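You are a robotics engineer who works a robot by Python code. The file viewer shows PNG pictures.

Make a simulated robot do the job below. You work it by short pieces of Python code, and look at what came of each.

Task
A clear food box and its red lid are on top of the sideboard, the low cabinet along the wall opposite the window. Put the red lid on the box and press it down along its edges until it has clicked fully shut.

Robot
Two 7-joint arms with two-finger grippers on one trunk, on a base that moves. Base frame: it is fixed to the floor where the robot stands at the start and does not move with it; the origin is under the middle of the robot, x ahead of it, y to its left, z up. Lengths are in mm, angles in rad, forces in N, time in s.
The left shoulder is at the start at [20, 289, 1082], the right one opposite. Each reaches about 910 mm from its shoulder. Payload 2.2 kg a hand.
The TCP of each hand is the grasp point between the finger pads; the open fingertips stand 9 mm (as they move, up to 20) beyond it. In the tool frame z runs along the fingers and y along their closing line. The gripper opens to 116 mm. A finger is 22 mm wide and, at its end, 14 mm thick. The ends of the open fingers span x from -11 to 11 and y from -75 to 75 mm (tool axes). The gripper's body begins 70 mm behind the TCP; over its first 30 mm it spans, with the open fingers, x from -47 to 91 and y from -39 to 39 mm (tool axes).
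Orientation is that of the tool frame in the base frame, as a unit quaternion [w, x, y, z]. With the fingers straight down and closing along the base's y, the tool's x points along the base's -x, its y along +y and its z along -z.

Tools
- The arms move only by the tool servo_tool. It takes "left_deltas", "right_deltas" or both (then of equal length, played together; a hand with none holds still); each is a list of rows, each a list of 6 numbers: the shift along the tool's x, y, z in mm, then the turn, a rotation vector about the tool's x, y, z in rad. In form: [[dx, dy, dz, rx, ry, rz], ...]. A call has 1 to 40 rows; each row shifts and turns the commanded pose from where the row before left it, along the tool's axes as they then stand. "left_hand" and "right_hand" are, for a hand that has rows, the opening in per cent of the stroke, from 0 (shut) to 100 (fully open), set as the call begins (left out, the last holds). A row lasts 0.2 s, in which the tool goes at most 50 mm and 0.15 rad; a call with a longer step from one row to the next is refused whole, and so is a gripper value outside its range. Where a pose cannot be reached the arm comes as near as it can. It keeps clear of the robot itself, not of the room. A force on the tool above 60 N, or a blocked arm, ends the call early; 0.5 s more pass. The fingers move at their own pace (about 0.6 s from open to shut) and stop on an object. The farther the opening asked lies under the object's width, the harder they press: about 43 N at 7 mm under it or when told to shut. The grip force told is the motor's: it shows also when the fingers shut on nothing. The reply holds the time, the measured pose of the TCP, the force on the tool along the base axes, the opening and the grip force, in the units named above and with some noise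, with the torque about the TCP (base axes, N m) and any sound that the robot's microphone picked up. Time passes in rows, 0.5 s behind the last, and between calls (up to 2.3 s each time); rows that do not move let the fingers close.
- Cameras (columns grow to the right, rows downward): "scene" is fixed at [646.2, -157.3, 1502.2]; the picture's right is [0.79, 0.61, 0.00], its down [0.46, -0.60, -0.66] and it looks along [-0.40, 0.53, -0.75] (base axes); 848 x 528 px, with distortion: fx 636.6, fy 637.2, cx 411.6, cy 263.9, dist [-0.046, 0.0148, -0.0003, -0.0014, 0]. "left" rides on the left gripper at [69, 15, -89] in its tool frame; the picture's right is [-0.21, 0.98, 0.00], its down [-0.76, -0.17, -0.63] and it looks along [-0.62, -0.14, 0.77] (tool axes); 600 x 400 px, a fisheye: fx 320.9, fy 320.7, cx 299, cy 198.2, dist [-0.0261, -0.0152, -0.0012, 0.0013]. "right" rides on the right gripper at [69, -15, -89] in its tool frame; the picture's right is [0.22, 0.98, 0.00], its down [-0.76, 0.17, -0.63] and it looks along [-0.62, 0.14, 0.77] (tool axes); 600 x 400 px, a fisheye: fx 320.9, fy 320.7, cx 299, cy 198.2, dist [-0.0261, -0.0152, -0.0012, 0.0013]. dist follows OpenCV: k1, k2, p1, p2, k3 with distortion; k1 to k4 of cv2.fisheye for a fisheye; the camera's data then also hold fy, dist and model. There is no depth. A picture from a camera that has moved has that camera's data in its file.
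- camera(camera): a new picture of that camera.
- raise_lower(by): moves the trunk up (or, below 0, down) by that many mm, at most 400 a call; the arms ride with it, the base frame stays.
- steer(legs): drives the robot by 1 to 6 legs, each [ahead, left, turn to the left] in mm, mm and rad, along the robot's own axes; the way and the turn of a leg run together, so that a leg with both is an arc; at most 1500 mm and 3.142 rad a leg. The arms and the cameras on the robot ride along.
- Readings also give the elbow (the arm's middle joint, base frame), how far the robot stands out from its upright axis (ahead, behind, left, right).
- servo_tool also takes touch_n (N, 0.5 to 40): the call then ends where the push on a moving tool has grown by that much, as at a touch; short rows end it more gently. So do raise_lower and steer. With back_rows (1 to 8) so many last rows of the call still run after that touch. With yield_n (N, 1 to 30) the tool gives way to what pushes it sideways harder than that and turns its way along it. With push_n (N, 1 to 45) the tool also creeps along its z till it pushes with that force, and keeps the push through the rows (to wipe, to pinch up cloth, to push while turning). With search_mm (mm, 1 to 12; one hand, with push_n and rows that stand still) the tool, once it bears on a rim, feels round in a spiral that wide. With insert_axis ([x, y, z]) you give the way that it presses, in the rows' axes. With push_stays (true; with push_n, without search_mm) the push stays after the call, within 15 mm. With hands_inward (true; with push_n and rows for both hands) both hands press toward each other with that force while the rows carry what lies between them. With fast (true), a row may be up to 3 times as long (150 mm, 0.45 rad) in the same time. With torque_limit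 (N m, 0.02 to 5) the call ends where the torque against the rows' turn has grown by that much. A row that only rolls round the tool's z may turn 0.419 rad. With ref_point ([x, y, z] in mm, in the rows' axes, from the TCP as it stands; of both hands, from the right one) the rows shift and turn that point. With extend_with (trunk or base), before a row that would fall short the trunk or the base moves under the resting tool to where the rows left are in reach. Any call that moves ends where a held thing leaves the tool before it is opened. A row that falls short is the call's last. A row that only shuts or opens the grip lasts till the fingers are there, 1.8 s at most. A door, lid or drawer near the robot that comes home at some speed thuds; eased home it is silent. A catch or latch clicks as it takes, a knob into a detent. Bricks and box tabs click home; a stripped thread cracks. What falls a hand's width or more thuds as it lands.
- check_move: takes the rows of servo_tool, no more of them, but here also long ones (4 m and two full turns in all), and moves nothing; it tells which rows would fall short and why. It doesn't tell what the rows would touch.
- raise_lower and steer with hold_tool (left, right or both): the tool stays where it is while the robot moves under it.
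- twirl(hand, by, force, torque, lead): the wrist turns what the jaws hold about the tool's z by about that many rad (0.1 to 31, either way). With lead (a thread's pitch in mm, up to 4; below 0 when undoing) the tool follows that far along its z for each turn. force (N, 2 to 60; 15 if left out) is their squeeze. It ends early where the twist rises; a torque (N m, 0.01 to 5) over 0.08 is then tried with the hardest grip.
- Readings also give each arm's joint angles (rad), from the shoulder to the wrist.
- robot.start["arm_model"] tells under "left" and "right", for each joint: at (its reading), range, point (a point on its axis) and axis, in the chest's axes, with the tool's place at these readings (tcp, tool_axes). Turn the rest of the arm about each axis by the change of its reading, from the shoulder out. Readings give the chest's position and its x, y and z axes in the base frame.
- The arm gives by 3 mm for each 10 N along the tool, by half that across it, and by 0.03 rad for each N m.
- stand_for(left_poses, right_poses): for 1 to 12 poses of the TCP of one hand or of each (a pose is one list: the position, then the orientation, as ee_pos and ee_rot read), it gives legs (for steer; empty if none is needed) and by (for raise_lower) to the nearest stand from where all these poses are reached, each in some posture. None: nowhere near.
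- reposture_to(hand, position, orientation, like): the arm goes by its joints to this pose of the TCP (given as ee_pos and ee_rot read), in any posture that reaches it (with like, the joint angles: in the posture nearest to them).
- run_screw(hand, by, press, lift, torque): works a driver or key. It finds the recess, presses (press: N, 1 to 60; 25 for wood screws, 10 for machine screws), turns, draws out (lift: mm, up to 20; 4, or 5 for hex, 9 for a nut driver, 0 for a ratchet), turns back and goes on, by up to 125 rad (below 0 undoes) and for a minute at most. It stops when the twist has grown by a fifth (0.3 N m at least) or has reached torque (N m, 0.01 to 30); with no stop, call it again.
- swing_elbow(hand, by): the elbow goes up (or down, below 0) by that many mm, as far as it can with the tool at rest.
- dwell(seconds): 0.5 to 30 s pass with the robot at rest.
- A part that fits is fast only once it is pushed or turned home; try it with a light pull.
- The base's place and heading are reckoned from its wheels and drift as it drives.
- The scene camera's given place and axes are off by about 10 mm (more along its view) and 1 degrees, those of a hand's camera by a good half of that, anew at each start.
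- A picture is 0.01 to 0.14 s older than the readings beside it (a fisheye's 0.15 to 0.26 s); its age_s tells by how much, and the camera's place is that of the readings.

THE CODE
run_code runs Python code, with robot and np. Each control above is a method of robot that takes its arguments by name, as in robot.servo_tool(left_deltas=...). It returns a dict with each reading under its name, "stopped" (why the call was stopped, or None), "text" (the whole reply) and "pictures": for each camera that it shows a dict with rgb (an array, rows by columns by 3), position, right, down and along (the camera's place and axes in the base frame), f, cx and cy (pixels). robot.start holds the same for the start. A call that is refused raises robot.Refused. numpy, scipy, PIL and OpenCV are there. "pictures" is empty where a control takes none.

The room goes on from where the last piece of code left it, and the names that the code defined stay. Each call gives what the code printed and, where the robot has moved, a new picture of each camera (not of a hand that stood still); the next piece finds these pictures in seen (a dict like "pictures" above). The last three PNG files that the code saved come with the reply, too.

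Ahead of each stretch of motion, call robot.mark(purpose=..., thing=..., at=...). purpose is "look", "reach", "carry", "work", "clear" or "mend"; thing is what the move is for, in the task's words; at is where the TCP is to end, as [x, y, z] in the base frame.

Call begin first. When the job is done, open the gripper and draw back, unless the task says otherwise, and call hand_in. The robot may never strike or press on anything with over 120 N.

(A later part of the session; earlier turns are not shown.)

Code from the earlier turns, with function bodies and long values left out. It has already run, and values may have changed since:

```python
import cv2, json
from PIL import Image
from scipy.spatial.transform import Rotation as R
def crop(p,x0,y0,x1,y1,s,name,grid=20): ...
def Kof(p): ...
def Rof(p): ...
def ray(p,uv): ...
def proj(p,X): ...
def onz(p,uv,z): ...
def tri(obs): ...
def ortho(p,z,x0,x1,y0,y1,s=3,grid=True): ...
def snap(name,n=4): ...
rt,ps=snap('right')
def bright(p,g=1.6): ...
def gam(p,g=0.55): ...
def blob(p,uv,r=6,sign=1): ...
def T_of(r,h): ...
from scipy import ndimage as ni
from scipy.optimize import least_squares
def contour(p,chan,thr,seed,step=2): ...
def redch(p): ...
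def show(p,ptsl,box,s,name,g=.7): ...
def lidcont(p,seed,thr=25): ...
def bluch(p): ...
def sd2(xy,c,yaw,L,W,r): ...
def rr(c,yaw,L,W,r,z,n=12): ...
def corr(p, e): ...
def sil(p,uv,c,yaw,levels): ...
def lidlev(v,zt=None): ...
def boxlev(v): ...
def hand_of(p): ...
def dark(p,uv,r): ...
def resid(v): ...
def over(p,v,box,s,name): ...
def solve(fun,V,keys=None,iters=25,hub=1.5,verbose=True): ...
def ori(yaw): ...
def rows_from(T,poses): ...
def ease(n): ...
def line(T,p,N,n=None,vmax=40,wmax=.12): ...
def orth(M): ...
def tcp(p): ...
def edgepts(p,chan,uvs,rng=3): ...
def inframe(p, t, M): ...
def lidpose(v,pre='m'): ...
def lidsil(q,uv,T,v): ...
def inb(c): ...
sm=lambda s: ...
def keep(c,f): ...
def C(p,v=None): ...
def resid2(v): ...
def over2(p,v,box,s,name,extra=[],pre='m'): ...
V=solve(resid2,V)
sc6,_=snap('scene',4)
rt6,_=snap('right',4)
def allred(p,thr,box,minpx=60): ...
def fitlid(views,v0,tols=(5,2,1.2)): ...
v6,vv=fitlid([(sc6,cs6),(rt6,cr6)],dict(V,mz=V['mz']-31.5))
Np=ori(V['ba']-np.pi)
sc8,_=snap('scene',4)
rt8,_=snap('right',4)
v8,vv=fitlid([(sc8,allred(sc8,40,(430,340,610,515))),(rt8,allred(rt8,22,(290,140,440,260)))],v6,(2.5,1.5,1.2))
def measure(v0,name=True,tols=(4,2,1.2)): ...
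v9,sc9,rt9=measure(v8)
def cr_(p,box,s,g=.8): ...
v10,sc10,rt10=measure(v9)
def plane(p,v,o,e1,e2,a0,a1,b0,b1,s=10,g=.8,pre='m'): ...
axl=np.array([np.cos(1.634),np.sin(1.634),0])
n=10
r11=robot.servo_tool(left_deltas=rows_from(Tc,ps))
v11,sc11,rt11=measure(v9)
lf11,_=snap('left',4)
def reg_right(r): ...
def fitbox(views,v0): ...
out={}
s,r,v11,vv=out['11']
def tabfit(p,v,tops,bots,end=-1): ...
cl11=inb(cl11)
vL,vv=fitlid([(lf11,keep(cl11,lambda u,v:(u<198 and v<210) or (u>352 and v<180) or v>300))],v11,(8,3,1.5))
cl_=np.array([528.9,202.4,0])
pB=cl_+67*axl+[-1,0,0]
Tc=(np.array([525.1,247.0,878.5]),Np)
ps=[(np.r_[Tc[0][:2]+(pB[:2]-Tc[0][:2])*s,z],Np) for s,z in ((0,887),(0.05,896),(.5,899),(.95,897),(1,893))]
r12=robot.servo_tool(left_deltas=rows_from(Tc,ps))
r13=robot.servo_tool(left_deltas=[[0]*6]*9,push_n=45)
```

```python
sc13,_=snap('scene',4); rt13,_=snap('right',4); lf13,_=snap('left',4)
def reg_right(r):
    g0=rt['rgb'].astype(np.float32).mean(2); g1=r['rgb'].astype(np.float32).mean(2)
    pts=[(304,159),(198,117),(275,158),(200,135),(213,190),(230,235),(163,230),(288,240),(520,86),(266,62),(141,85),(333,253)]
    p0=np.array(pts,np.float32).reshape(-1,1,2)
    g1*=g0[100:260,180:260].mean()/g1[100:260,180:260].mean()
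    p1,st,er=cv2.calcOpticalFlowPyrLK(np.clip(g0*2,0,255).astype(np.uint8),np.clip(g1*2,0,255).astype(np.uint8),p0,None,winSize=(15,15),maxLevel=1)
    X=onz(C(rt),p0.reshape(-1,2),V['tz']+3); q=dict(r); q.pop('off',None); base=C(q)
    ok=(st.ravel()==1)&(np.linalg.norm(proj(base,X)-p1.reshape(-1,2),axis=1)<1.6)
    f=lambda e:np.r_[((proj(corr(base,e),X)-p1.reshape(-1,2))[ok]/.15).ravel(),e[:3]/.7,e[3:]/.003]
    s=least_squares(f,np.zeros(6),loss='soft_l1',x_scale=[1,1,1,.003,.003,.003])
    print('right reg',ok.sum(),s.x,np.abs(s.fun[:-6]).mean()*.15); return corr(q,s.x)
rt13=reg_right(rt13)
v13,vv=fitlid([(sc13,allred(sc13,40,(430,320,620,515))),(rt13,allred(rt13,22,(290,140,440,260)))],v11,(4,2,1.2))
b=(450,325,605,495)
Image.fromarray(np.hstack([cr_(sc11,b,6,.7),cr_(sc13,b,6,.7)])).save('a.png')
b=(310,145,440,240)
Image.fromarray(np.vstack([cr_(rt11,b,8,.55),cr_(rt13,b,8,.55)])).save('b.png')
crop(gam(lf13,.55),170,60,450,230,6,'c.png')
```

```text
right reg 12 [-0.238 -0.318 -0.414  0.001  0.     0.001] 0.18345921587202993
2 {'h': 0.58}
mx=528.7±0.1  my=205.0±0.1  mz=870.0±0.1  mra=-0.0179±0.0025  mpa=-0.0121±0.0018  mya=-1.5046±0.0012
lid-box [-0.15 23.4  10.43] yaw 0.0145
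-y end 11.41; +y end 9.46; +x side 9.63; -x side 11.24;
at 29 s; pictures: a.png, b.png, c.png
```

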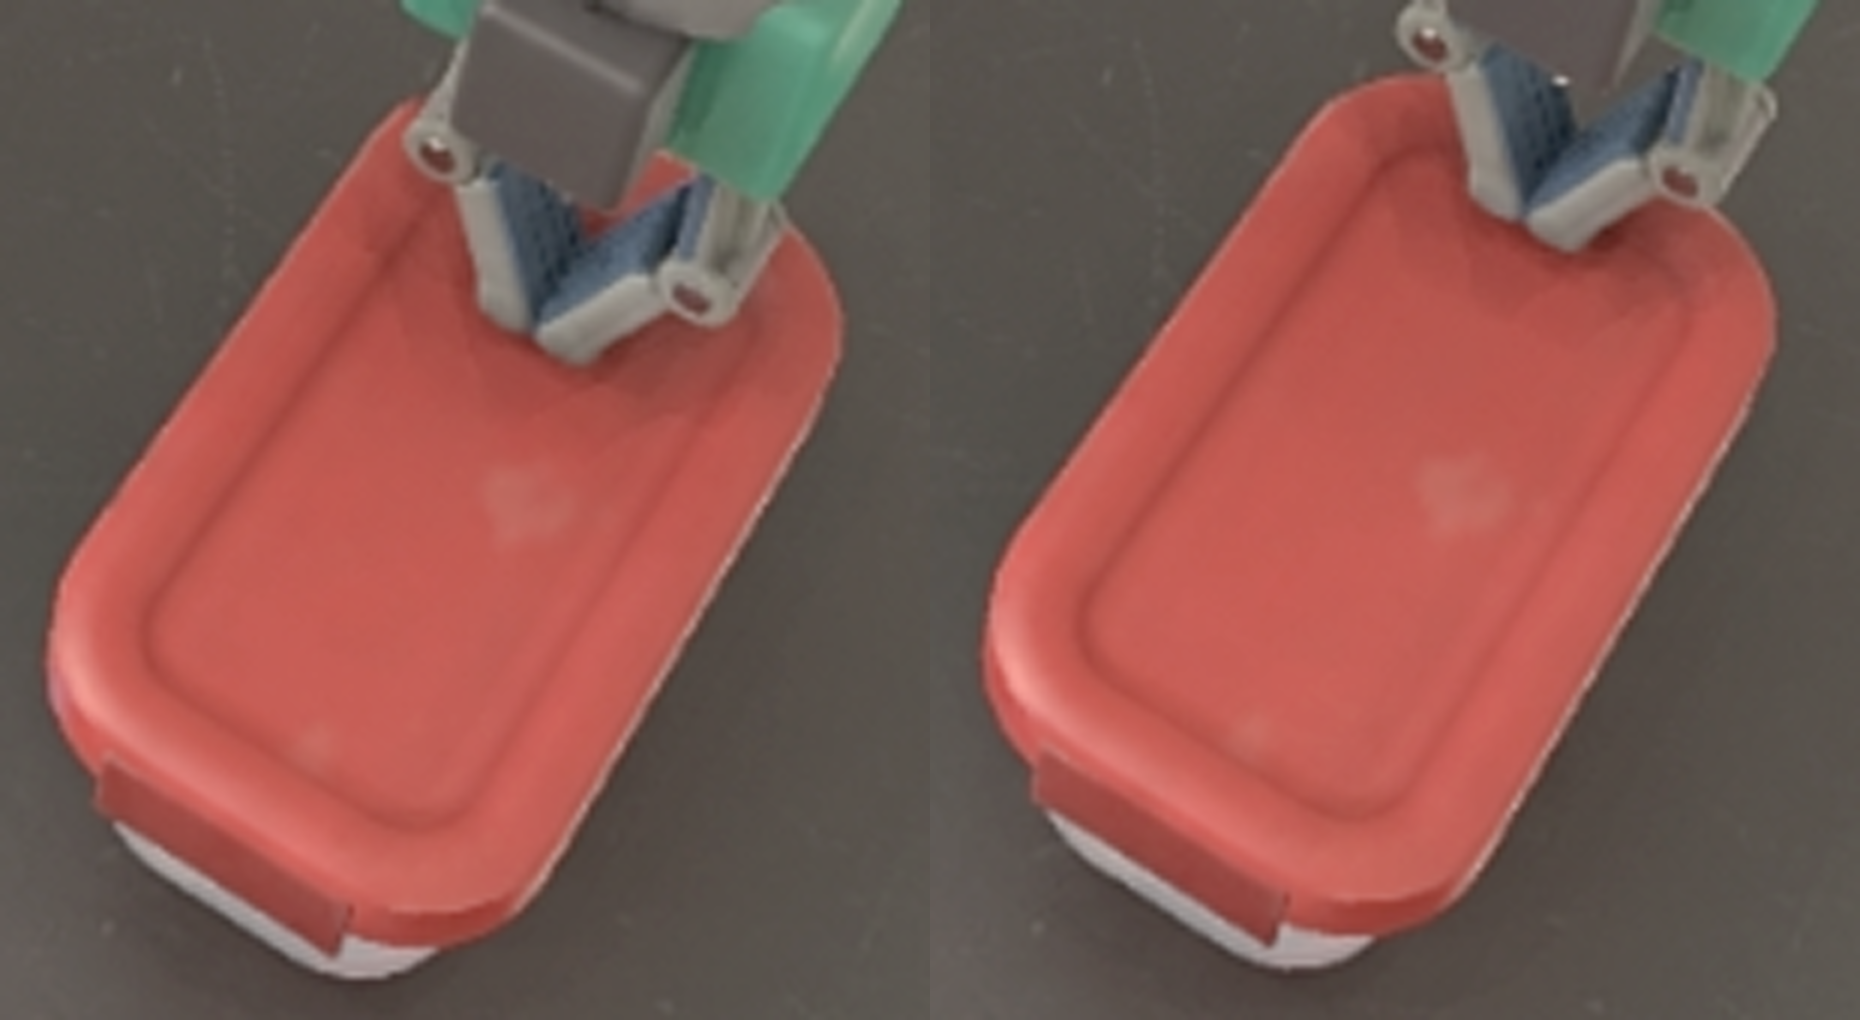

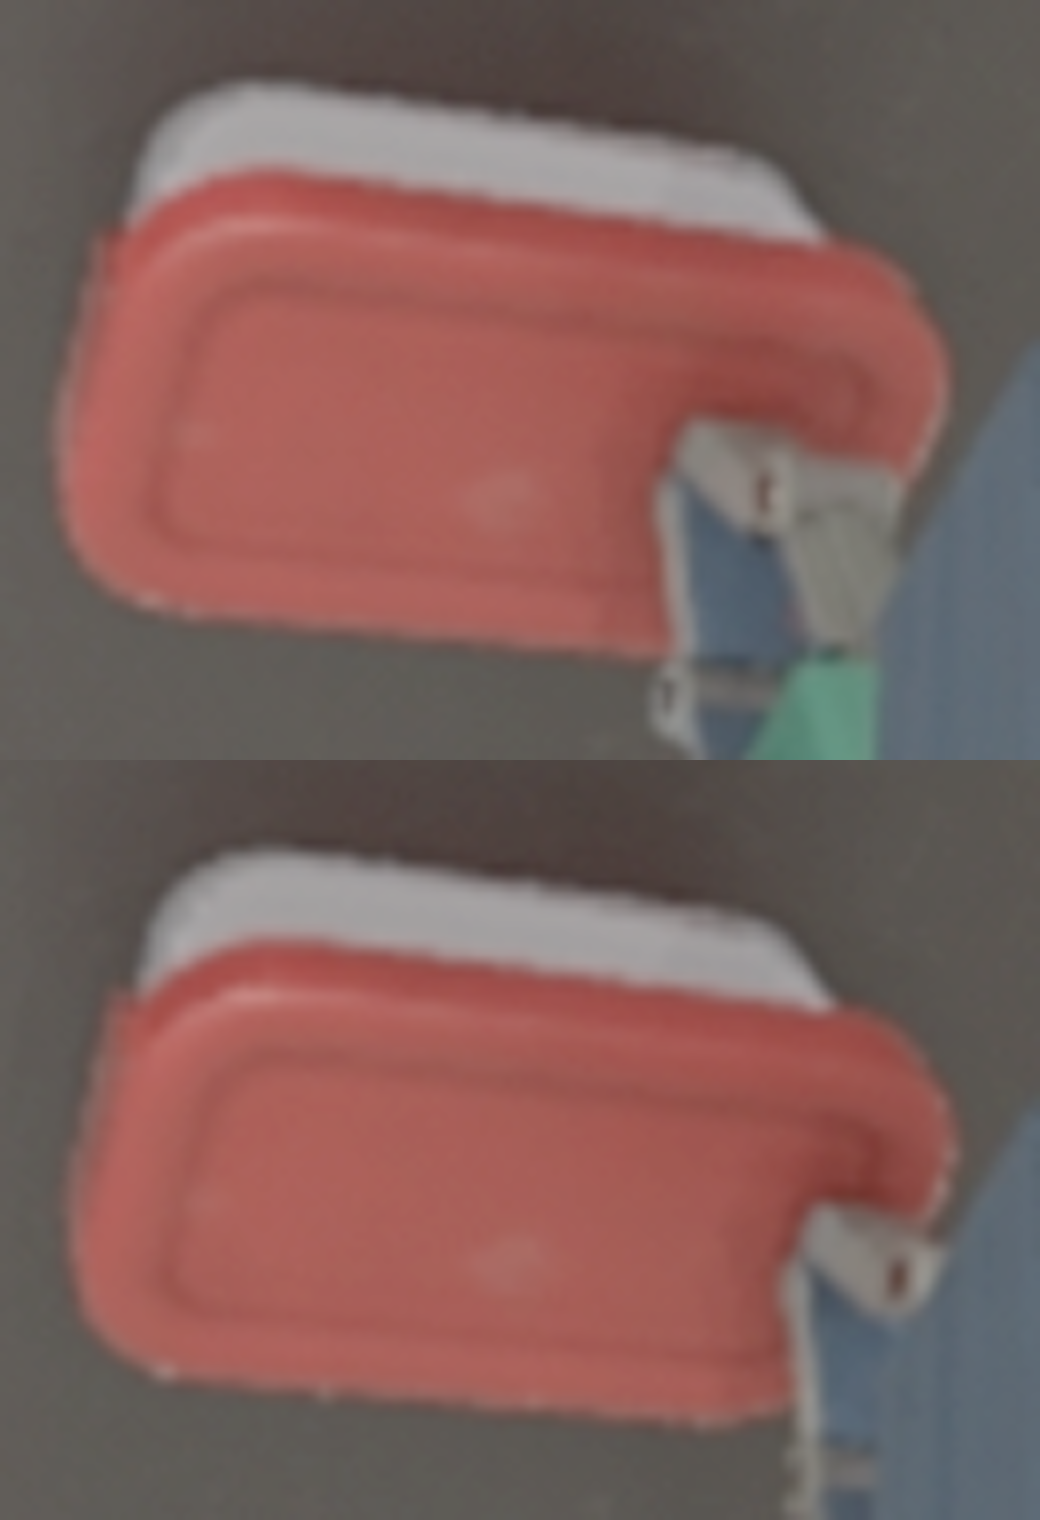

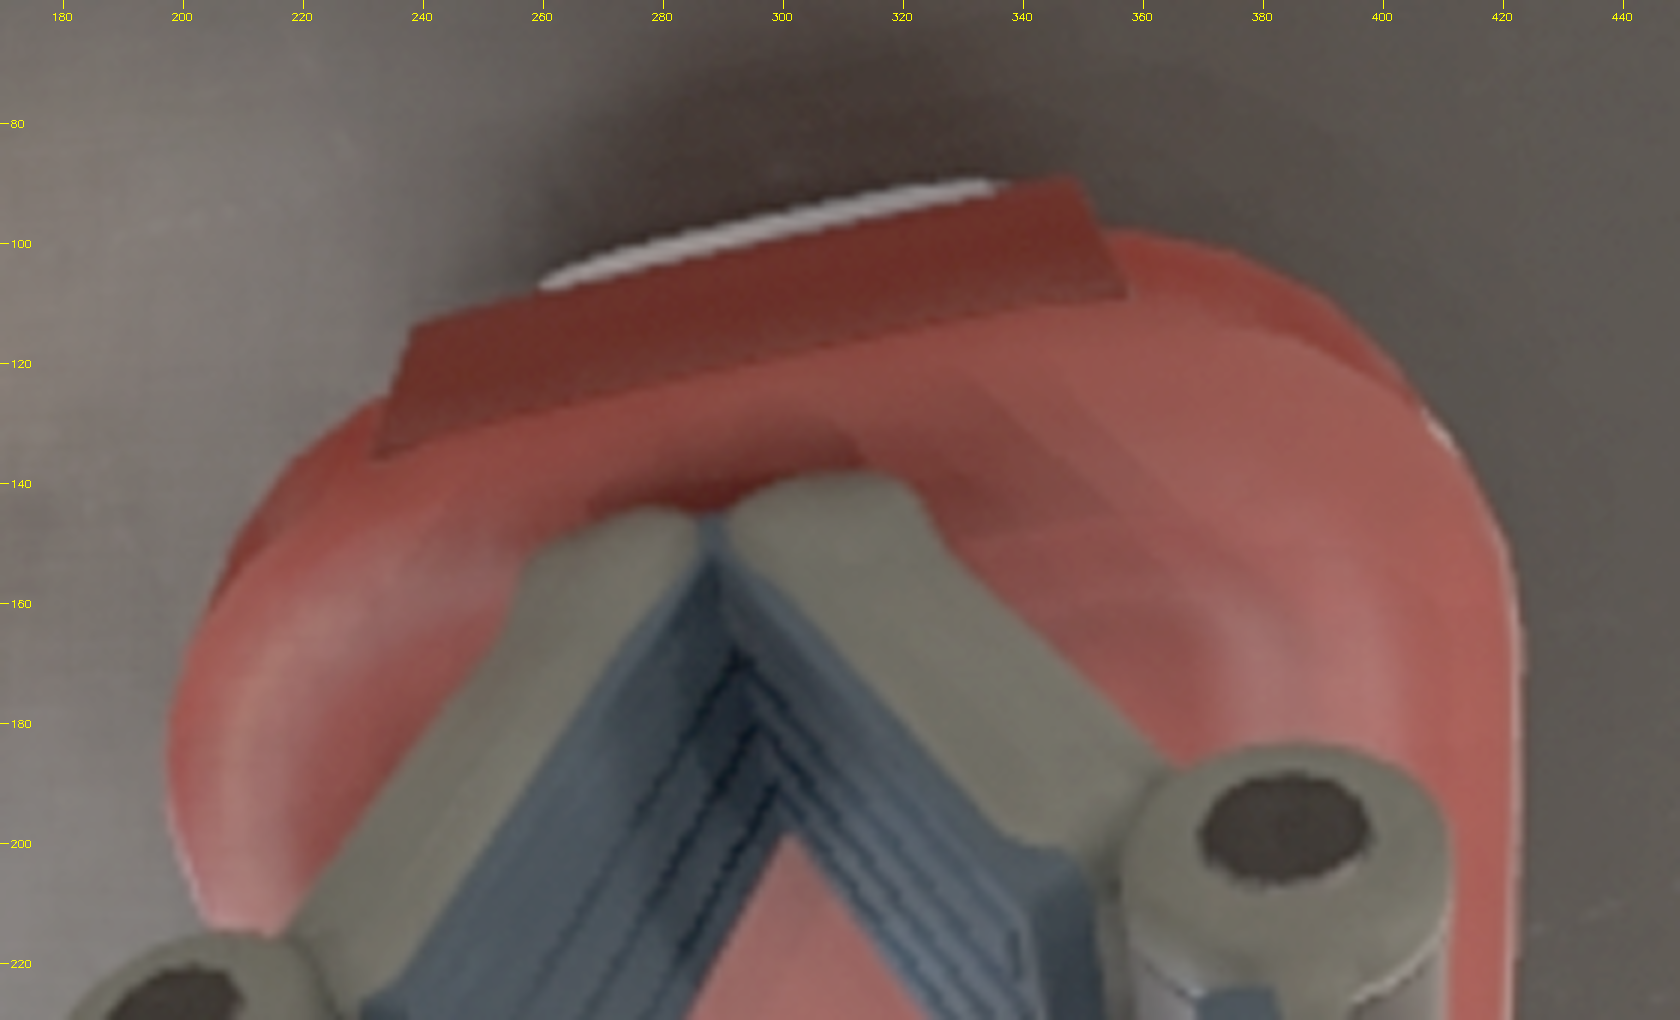

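```python
Tc=(np.array([521.2,273.2,867.5]),Np)   # the aim lies about 20 mm under the reading at 45 N
Nq=ori(1.635-np.pi); pC=np.array([528.3,203.8,897.])
robot.mark(purpose='reach',thing='long edges of the red lid',at=[528.3,203.8,890.])
ps=[(Tc[0]+[0,0,d],Np) for d in (8,21,33)]
r14=robot.servo_tool(left_deltas=rows_from(Tc,ps)); print(r14['left_ee_pos'],r14['left_ft_force'],r14.get('heard'),r14['stopped'])
assert np.linalg.norm(r14['left_ft_force'])<3 and r14['left_ee_pos'][2]>895
Tc=(np.array([521.2,273.2,r14['left_ee_pos'][2]]),Np); pC[2]=899
ps=[(p+[0,0,4*np.sin(np.pi*(i+1)/6)],N) for i,(p,N) in enumerate(line(Tc,pC,Nq,n=6))]
r15=robot.servo_tool(left_deltas=rows_from(Tc,ps),left_hand=58); print(r15['text'])
sc15,_=snap('scene',4); rt15,_=snap('right',4); lf15,_=snap('left',3); rt15=reg_right(rt15)
v15,vv=fitlid([(sc15,allred(sc15,40,(430,320,620,515))),(rt15,allred(rt15,22,(290,140,440,260)))],v11,(4,2,1.2))
print(tcp(lf15)[0]); crop(gam(lf15,.6),60,0,540,380,3,'c.png')
```

```text
[521.9, 272.2, 900.3] [-0.3, 0.2, -0.6] None None
time: 31.4
left_ee_pos: [529.0, 203.8, 897.3]
left_ee_rot: [0.0, 0.685, 0.729, 0.001]
left_ft_force: [0.3, 0.5, 0.5]
left_moment: [0.02, -0.01, -0.02]
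left_finger_gap: 66.6
left_gripper_force: 0.0
left_joint angles: [2.416, -0.012, 0.223, 1.689, -0.211, -0.742, -1.176]
left_elbow: [285.8, 277.2, 1335.3]
right_ee_pos: [325.6, 33.4, 1140.3]
right_ee_rot: [-0.001, 0.0, 1.0, -0.002]
right_ft_force: [1.1, 0.4, 0.3]
right_moment: [-0.02, 0.0, -0.04]
right_finger_gap: 114.4
right_gripper_force: 0.0
right_joint angles: [2.332, 0.122, 1.534, 1.672, 2.327, 1.559, -1.611]
right_elbow: [286.5, -300.2, 1334.0]
left joints allow a turn about the tool's z of: [2.443, -1.571]
trunk travel left (down, up): [-226.0, 264.0]
robot x, y, heading: [-2.6, -0.7, 0.003]
stands out: [584.0, 274.0, 347.0, 362.0]
chest position: [4.2, 1.3, 1081.3]
chest axes: [[1.0, 0.0001, -0.0041], [-0.0001, 1.0, -0.0007], [0.0041, 0.0007, 1.0]]
right reg 12 [ 0.057 -0.45  -0.719 -0.001 -0.     0.001] 0.19169717751622586
3 {'h': 0.69}
mx=530.7±0.1  my=204.4±0.1  mz=869.4±0.1  mra=-0.0110±0.0028  mpa=0.0004±0.0020  mya=-1.5029±0.0015
lid-box [ 1.88 22.77  9.86] yaw 0.0162
-y end 9.83; +y end 9.9; +x side 9.37; -x side 10.35; 
[528.683 203.66  897.513]
at 31 s; pictures: scene, right, left, c.png
```

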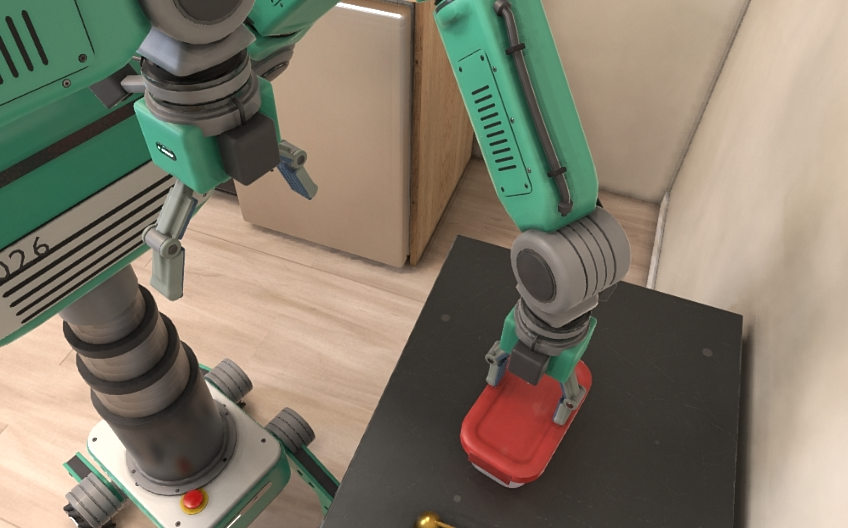

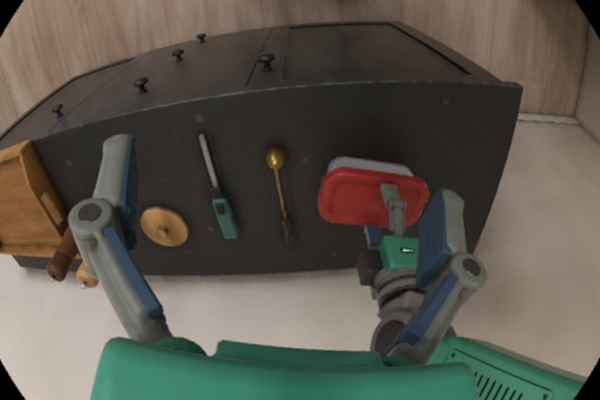

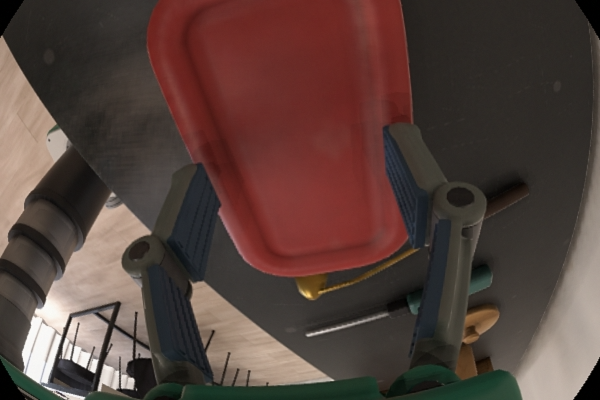

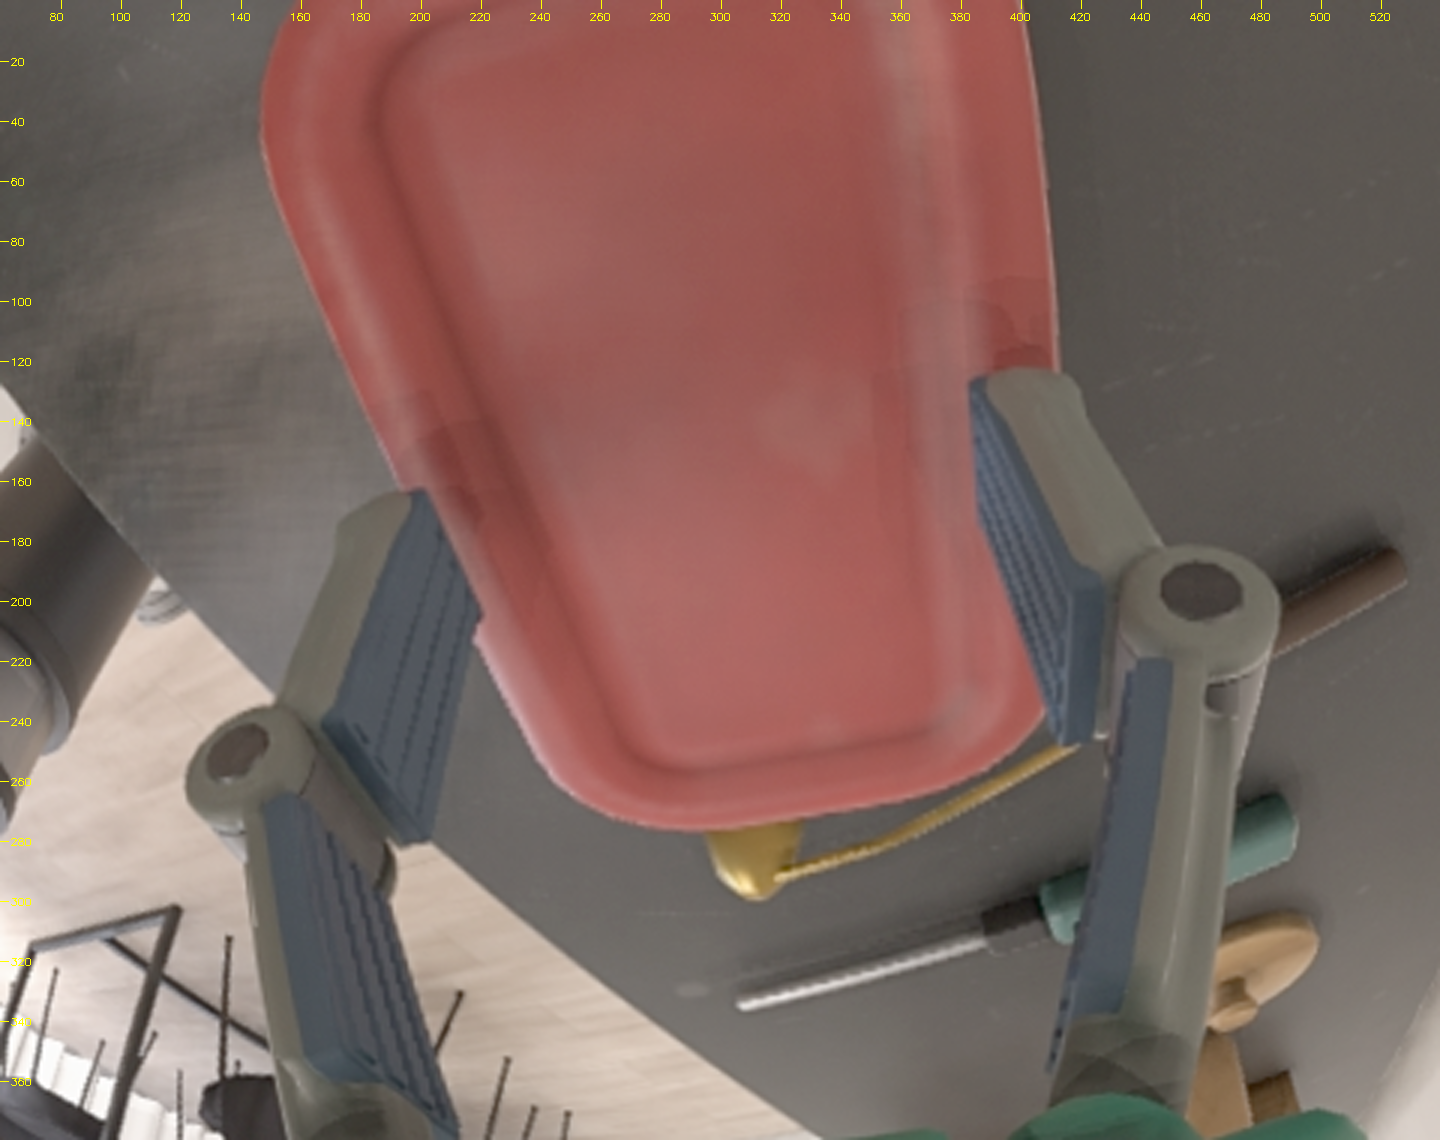

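```python
Tq=tcp(lf15); q=inframe(C(lf15),*Tq); d=ray(q,[(200,162.5),(384,126.5),(190,163),(400,122)])
tips=q['position']+d*((10.7-q['position'][0])/d[:,0])[:,None]; print(tips)
assert 30<-tips[0,1]<42 and 30<tips[1,1]<42
Tc=(np.array([528.8,203.7,897.5]),Nq)
robot.mark(purpose='work',thing='long edges of the red lid',at=[530.3,204.3,888.])
ps=[(np.array([530.3,204.3,894.5]),Nq)]
r16=robot.servo_tool(left_deltas=rows_from(Tc,ps)+[[0]*6]*8,push_n=40); print(r16['text'])
```

```text
[[ 10.7   -36.069  17.641]
 [ 10.7    35.313  17.299]
 [ 10.7   -41.047  19.184]
 [ 10.7    41.957  18.829]]
time: 33.8
left_ee_pos: [531.6, 203.8, 887.1]
left_ee_rot: [0.001, 0.685, 0.729, 0.001]
left_ft_force: [-4.7, 2.7, 39.3]
left_mean force: [-2.19, 2.18, 31.86]
left_moment: [0.02, 0.48, -0.02]
left_finger_gap: 68.0
left_gripper_force: 9.4
left_joint angles: [2.375, -0.012, 0.22, 1.662, -0.216, -0.733, -1.178]
left_elbow: [295.5, 276.4, 1322.5]
right_ee_pos: [324.2, 31.8, 1141.9]
right_ee_rot: [0.0, 0.0, 1.0, -0.001]
right_ft_force: [-0.1, 0.0, -0.1]
right_mean force: [0.01, -0.14, -0.01]
right_moment: [0.02, -0.02, 0.0]
right_finger_gap: 114.4
right_gripper_force: 0.0
right_joint angles: [2.328, 0.12, 1.531, 1.667, 2.325, 1.559, -1.616]
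right_elbow: [285.7, -300.5, 1333.0]
left joints allow a turn about the tool's z of: [2.443, -1.571]
trunk travel left (down, up): [-226.0, 264.0]
robot x, y, heading: [-2.6, -0.7, 0.003]
stands out: [587.0, 274.0, 346.0, 364.0]
chest position: [-0.7, -0.1, 1081.4]
chest axes: [[1.0, 0.0, 0.0008], [0.0, 1.0, 0.0005], [-0.0008, -0.0005, 1.0]]
at 34 s; pictures: scene, left
```

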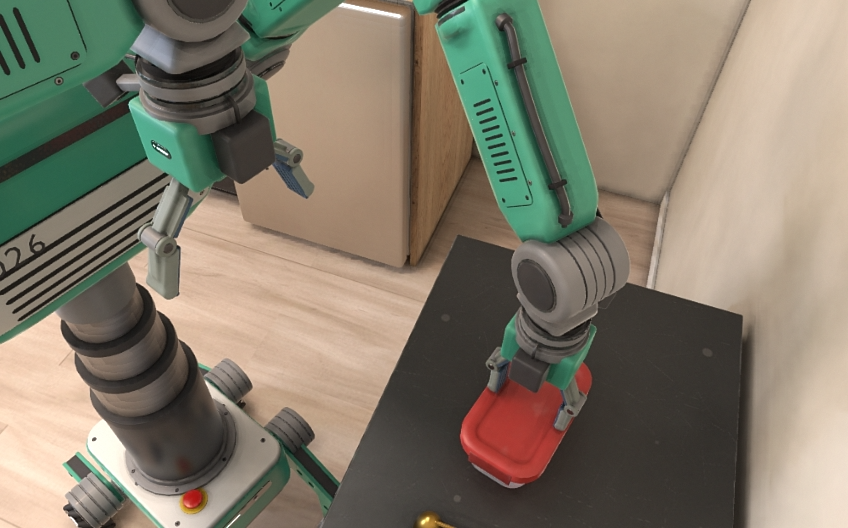

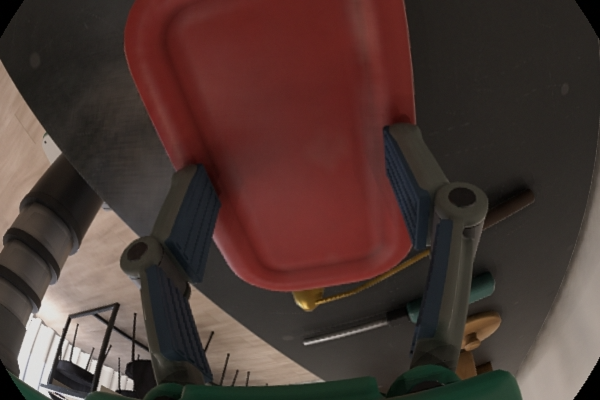

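```python
robot.mark(purpose='reach',thing='red lid, to check it with a light pull',at=[530.5,204.4,864.])
r17=robot.servo_tool(left_deltas=[[0,0,-8,0,0,0],[0,0,-11,0,0,0],[0,0,-5,0,0,0]]); print(r17['left_ee_pos'],r17['left_ft_force'],r17.get('heard'),r17['stopped'])
assert np.linalg.norm(r17['left_ft_force'])<3
z=r17['left_ee_pos'][2]; dz=z-864
r18=robot.servo_tool(left_deltas=[[0]*6]+[[0,0,dz*f,0,0,0] for f in (.15,.35,.35,.15)],left_hand=96); print(r18['left_ee_pos'],r18['left_ft_force'],r18['left_finger_gap'],r18.get('heard'),r18['stopped'])
assert np.linalg.norm(r18['left_ft_force'])<3 and r18['stopped'] is None
r19=robot.servo_tool(left_deltas=[[0]*6]*2,left_hand=79); print(r19['left_ee_pos'],r19['left_ft_force'],r19['left_finger_gap'],r19['left_gripper_force'],r19.get('heard'))
sc19,_=snap('scene',3); rt19,_=snap('right',3)
robot.mark(purpose='work',thing='red lid, light pull',at=[530.5,204.4,876.])
r20=robot.servo_tool(left_deltas=[[0,0,-d,0,0,0] for d in (2,3,4,3)]+[[0]*6]*3); print(r20['text'])
sc20,_=snap('scene',4); rt20,_=snap('right',4)
b=(450,325,605,495)
Image.fromarray(np.hstack([cr_(sc19,b,6,.7),cr_(sc20,b,6,.7)])).save('a.png')
b=(310,145,440,240)
Image.fromarray(np.vstack([cr_(rt19,b,8,.55),cr_(rt20,b,8,.55)])).save('b.png')
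```

```text
[531.0, 203.0, 890.0] [-0.3, -0.7, -0.9] None stopped in row 3 (left hand): the held thing left the tool; the commanded pose is now the measured one
[527.6, 204.1, 864.8] [-0.3, -0.2, 0.7] 109.6 None None
[530.0, 204.3, 866.4] [-0.3, -0.3, 2.4] 95.0 25.3 None
time: 40.3
left_ee_pos: [530.3, 204.2, 878.3]
left_ee_rot: [0.001, 0.685, 0.729, 0.001]
left_ft_force: [0.4, -0.5, -1.5]
left_mean force: [0.31, -0.09, -1.46]
left_moment: [0.02, -0.01, -0.05]
left_finger_gap: 95.0
left_gripper_force: 25.3
left_joint angles: [2.375, -0.014, 0.22, 1.688, -0.223, -0.703, -1.168]
left_elbow: [291.1, 278.2, 1323.1]
right_ee_pos: [326.3, 33.8, 1140.7]
right_ee_rot: [-0.001, 0.0, 1.0, -0.002]
right_ft_force: [-0.2, 0.3, 0.1]
right_mean force: [0.15, -0.1, -0.26]
right_moment: [0.01, 0.03, -0.01]
right_finger_gap: 114.4
right_gripper_force: 0.0
right_joint angles: [2.332, 0.122, 1.534, 1.674, 2.327, 1.559, -1.611]
right_elbow: [283.1, -301.1, 1333.8]
left joints allow a turn about the tool's z of: [2.443, -1.571]
trunk travel left (down, up): [-225.0, 265.0]
robot x, y, heading: [-2.6, -0.7, 0.003]
stands out: [595.0, 274.0, 348.0, 362.0]
chest position: [5.5, -0.1, 1081.9]
chest axes: [[1.0, 0.0, -0.0042], [0.0, 1.0, -0.0009], [0.0042, 0.0009, 1.0]]
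at 40 s; pictures: scene, left, a.png, b.png
```

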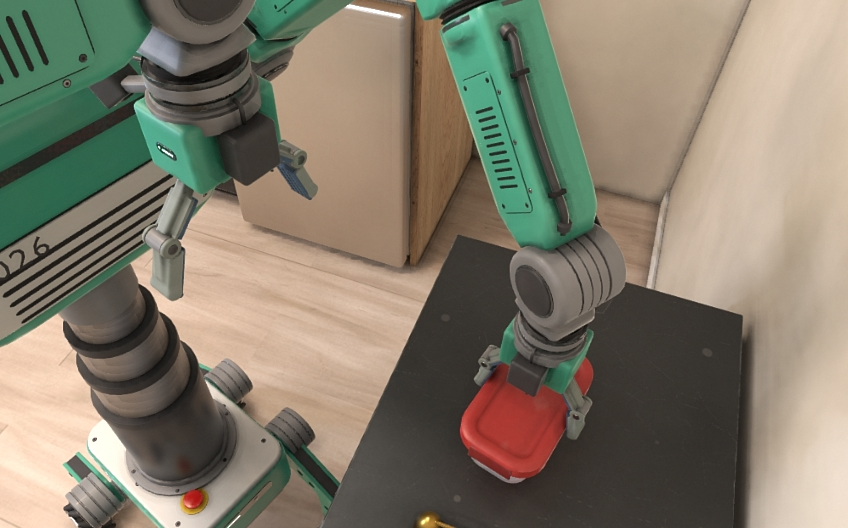

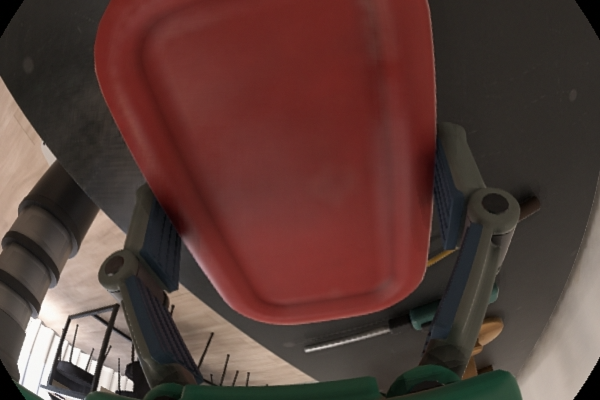

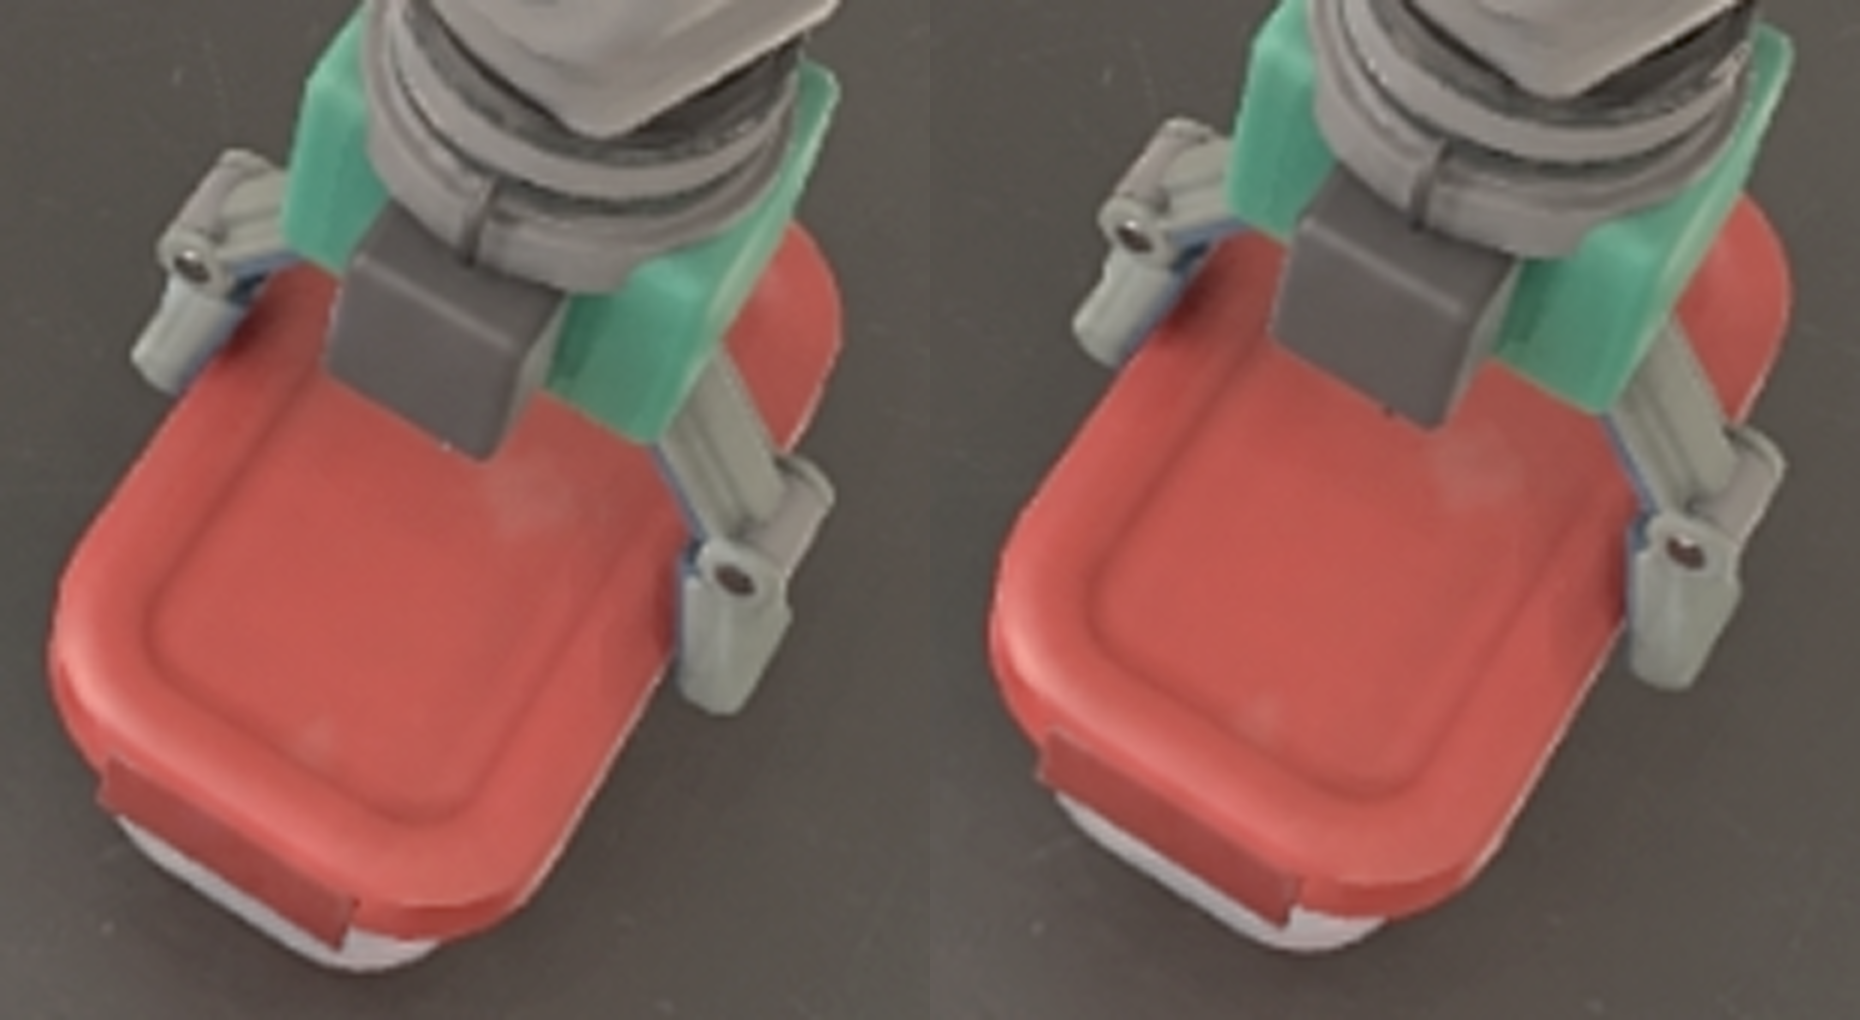

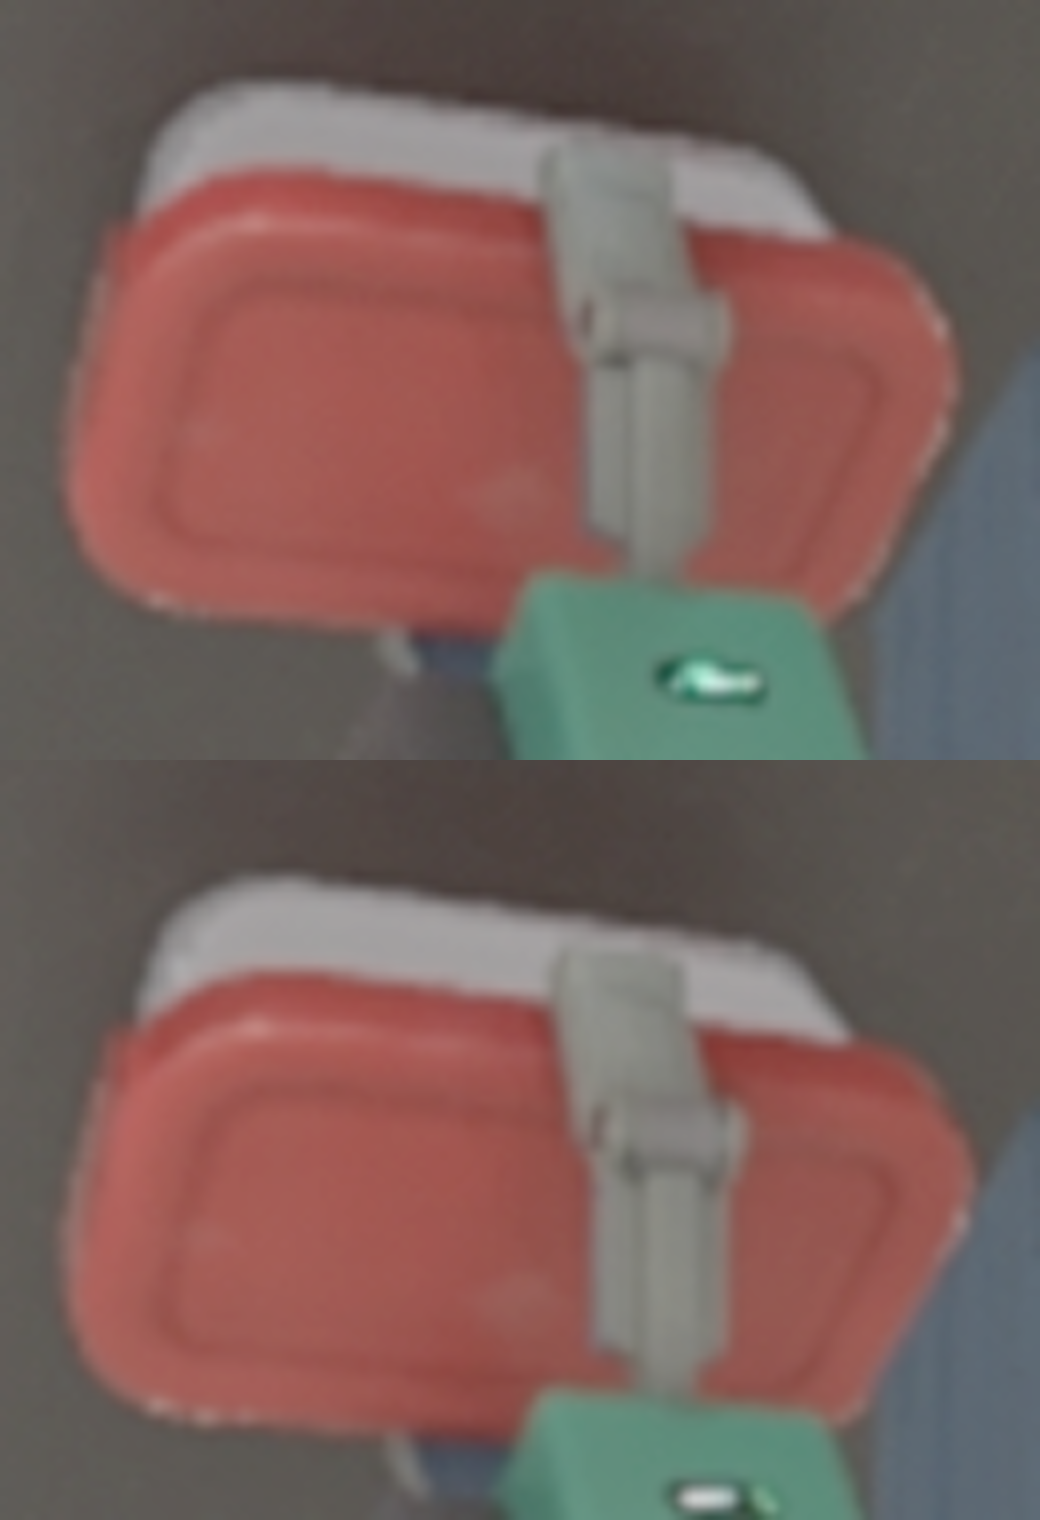

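```python
def boxrel(s,r,v0):
    r=reg_right(r)
    v,vv=fitlid([(s,allred(s,40,(430,320,620,515))),(r,allred(r,22,(290,140,440,260)))],v0,(4,2,1.2))
    t,M=lidpose(v); H=V['bz']-V['tz']
    bw=dict(V,bz=0,tz=-H)
    obs=[]
    for p,thr,box in ((s,78,(455,440,545,500)),(r,55,(315,145,425,185))):
        a=p['rgb'].astype(float); ch=a[...,2]; m=np.zeros(ch.shape,bool); x0,y0,x1,y1=box
        m[y0:y1,x0:x1]=((ch>thr)&(redch(p)<18)&(a[...,2]>a[...,1]-3))[y0:y1,x0:x1]
        lab,n=ni.label(m); cs=[]
        for i in range(1,n+1):
            ys,xs=np.nonzero(lab==i)
            if len(ys)>25: k=len(ys)//2; cs.append(contour(p,ch*ni.binary_dilation(lab==i,iterations=5),thr,(xs[k],ys[k]),1))
        obs.append((inframe(C(p),t,M),np.vstack(cs)))
    w=dict(gz=-10,gpa=0)
    def f(w,obs): return np.concatenate([sil(inframe(q,np.array([0,0,w['gz']]),R.from_euler('y',w['gpa']).as_matrix()),c,(0,0),0,boxlev(bw)) for q,c in obs])
    for tol in (2,1.2):
        o2=[(q,c[abs(f(w,[(q,c)]))<tol]) for q,c in obs]
        w=solve(lambda w:{'b':f(w,o2)/.4},w,verbose=False)
    print('n',[len(c) for q,c in o2],'rim below lid top: -y end %.1f, +y end %.1f'%(-(w['gz']-80*w['gpa']),-(w['gz']+80*w['gpa'])))
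    return v
v19=boxrel(sc19,rt19,v15); v20=boxrel(sc20,rt20,dict(v19,mz=v19['mz']+11))
```

```text
right reg 11 [-0.314 -0.095 -0.172 -0.001 -0.002  0.001] 0.1355058899531275
2 {'h': 0.71}
mx=528.3±0.1  my=204.4±0.1  mz=869.4±0.1  mra=-0.0158±0.0031  mpa=0.0014±0.0023  mya=-1.5028±0.0016
lid-box [-0.51 22.81  9.85] yaw 0.0164
-y end 9.74; +y end 9.96; +x side 9.14; -x side 10.56; 
n [41, 96] rim below lid top: -y end 9.9, +y end 9.3
right reg 10 [-0.412 -0.171 -0.19  -0.001 -0.002  0.001] 0.12818088193567972
2 {'h': 0.75}
mx=529.7±0.1  my=204.1±0.1  mz=881.2±0.1  mra=-0.0192±0.0028  mpa=-0.0039±0.0021  mya=-1.5035±0.0016
lid-box [ 0.86 22.5  21.58] yaw 0.0157
-y end 21.89; +y end 21.27; +x side 20.71; -x side 22.44; 
n [43, 98] rim below lid top: -y end 10.0, +y end 8.5
at 40 s; pictures: none, as the robot has not moved
```

```python
Tc=(np.array([530.2,204.2,878.0]),Nq)
robot.mark(purpose='carry',thing='food box with its lid',at=[530.2,181.8,866.])
ps=[(np.array([530.2,204.2-22.4*s,z]),Nq) for s,z in ((.12,878),(.4,877.5),(.72,876),(.93,873.5),(1,871),(1,868.5),(1,866.5),(1,865),(1,863.5),(1,862))]
r21=robot.servo_tool(left_deltas=rows_from(Tc,ps),touch_n=3.5); print(r21['left_ee_pos'],r21['left_ft_force'],r21.get('heard'),r21['stopped'])
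assert r21['left_ee_pos'][2]<868.5
p0=np.array(r21['left_ee_pos']); Tc=(p0,Nq); pE=p0+[-40,70,150]
robot.mark(purpose='clear',thing='food box with its lid',at=[float(x) for x in pE])
n=10; ps=[Tc]+[(p0+np.array([-40*sm((i-3)/(n-3)),70*sm((i-3)/(n-3)),150*sm(i/n)]),Nq) for i in range(1,n+1)]
r22=robot.servo_tool(left_deltas=rows_from(Tc,ps),left_hand=100); print(r22['text'])
sc22,_=snap('scene',4); rt22,_=snap('right',4)
v22=boxrel(sc22,rt22,dict(v19,mx=529.5,my=182))
Image.fromarray(np.hstack([cr_(sc22,(435,340,605,515),5,.7),cr_(rt22,(290,120,465,295),5,.55)])).save('a.png')
```

```text
[529.6, 181.4, 866.4] [0.5, 0.7, -0.2] None stopped in row 10 (left hand): the force on the tool changed by as much as was asked; the commanded pose now lies on the row's line, as far along as the tool got
time: 45.7
left_ee_pos: [490.1, 252.6, 1014.1]
left_ee_rot: [0.002, 0.685, 0.729, 0.0]
left_ft_force: [0.2, 0.2, 0.8]
left_moment: [0.02, 0.0, -0.02]
left_finger_gap: 114.3
left_gripper_force: 0.1
left_joint angles: [2.695, 0.119, 0.211, 1.787, -0.244, -0.942, -1.222]
left_elbow: [202.7, 324.9, 1394.0]
right_ee_pos: [326.2, 34.1, 1140.7]
right_ee_rot: [-0.001, 0.0, 1.0, -0.002]
right_ft_force: [-0.3, -0.3, -0.2]
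right_moment: [0.01, 0.02, 0.01]
right_finger_gap: 114.4
right_gripper_force: 0.0
right_joint angles: [2.332, 0.122, 1.534, 1.672, 2.327, 1.559, -1.613]
right_elbow: [283.1, -301.1, 1333.8]
left joints allow a turn about the tool's z of: [2.269, -1.92]
trunk travel left (down, up): [-226.0, 264.0]
robot x, y, heading: [-2.6, -0.7, 0.003]
stands out: [566.0, 274.0, 388.0, 362.0]
chest position: [3.5, 1.6, 1081.3]
chest axes: [[1.0, -0.0001, -0.0036], [0.0001, 1.0, -0.0013], [0.0036, 0.0013, 1.0]]
right reg 12 [-0.398 -0.519 -0.28  -0.001 -0.001  0.001] 0.18415844628466913
1 {'h': 0.49}
mx=529.4±0.1  my=180.9±0.1  mz=869.6±0.1  mra=-0.0124±0.0024  mpa=0.0001±0.0016  mya=-1.5018±0.0012
lid-box [ 0.53 -0.74  9.98] yaw 0.0173
-y end 9.97; +y end 9.99; +x side 9.42; -x side 10.54; 
Traceback (most recent call last):
  File "code38", line 12, in <module>
    v22=boxrel(sc22,rt22,dict(v19,mx=529.5,my=182))
  File "code37", line 15, in boxrel
    obs.append((inframe(C(p),t,M),np.vstack(cs)))
                                  ~~~~~~~~~^^^^
ValueError: need at least one array to concatenate
at 46 s; pictures: scene, left
```

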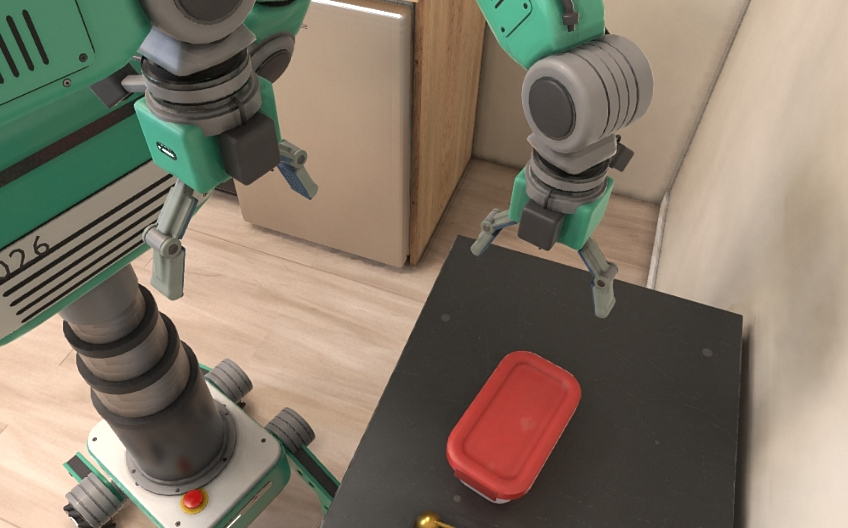

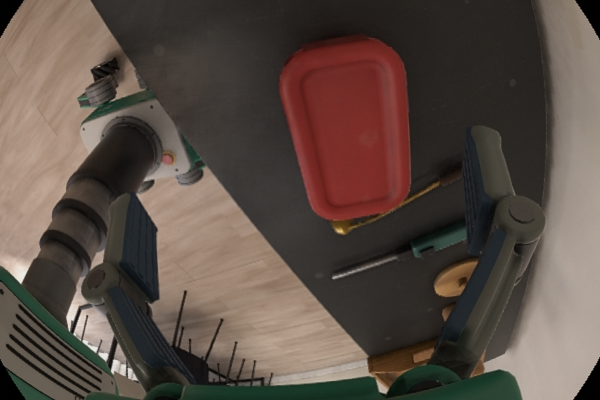

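Request:
hand_in()

```text
Handed in.
```

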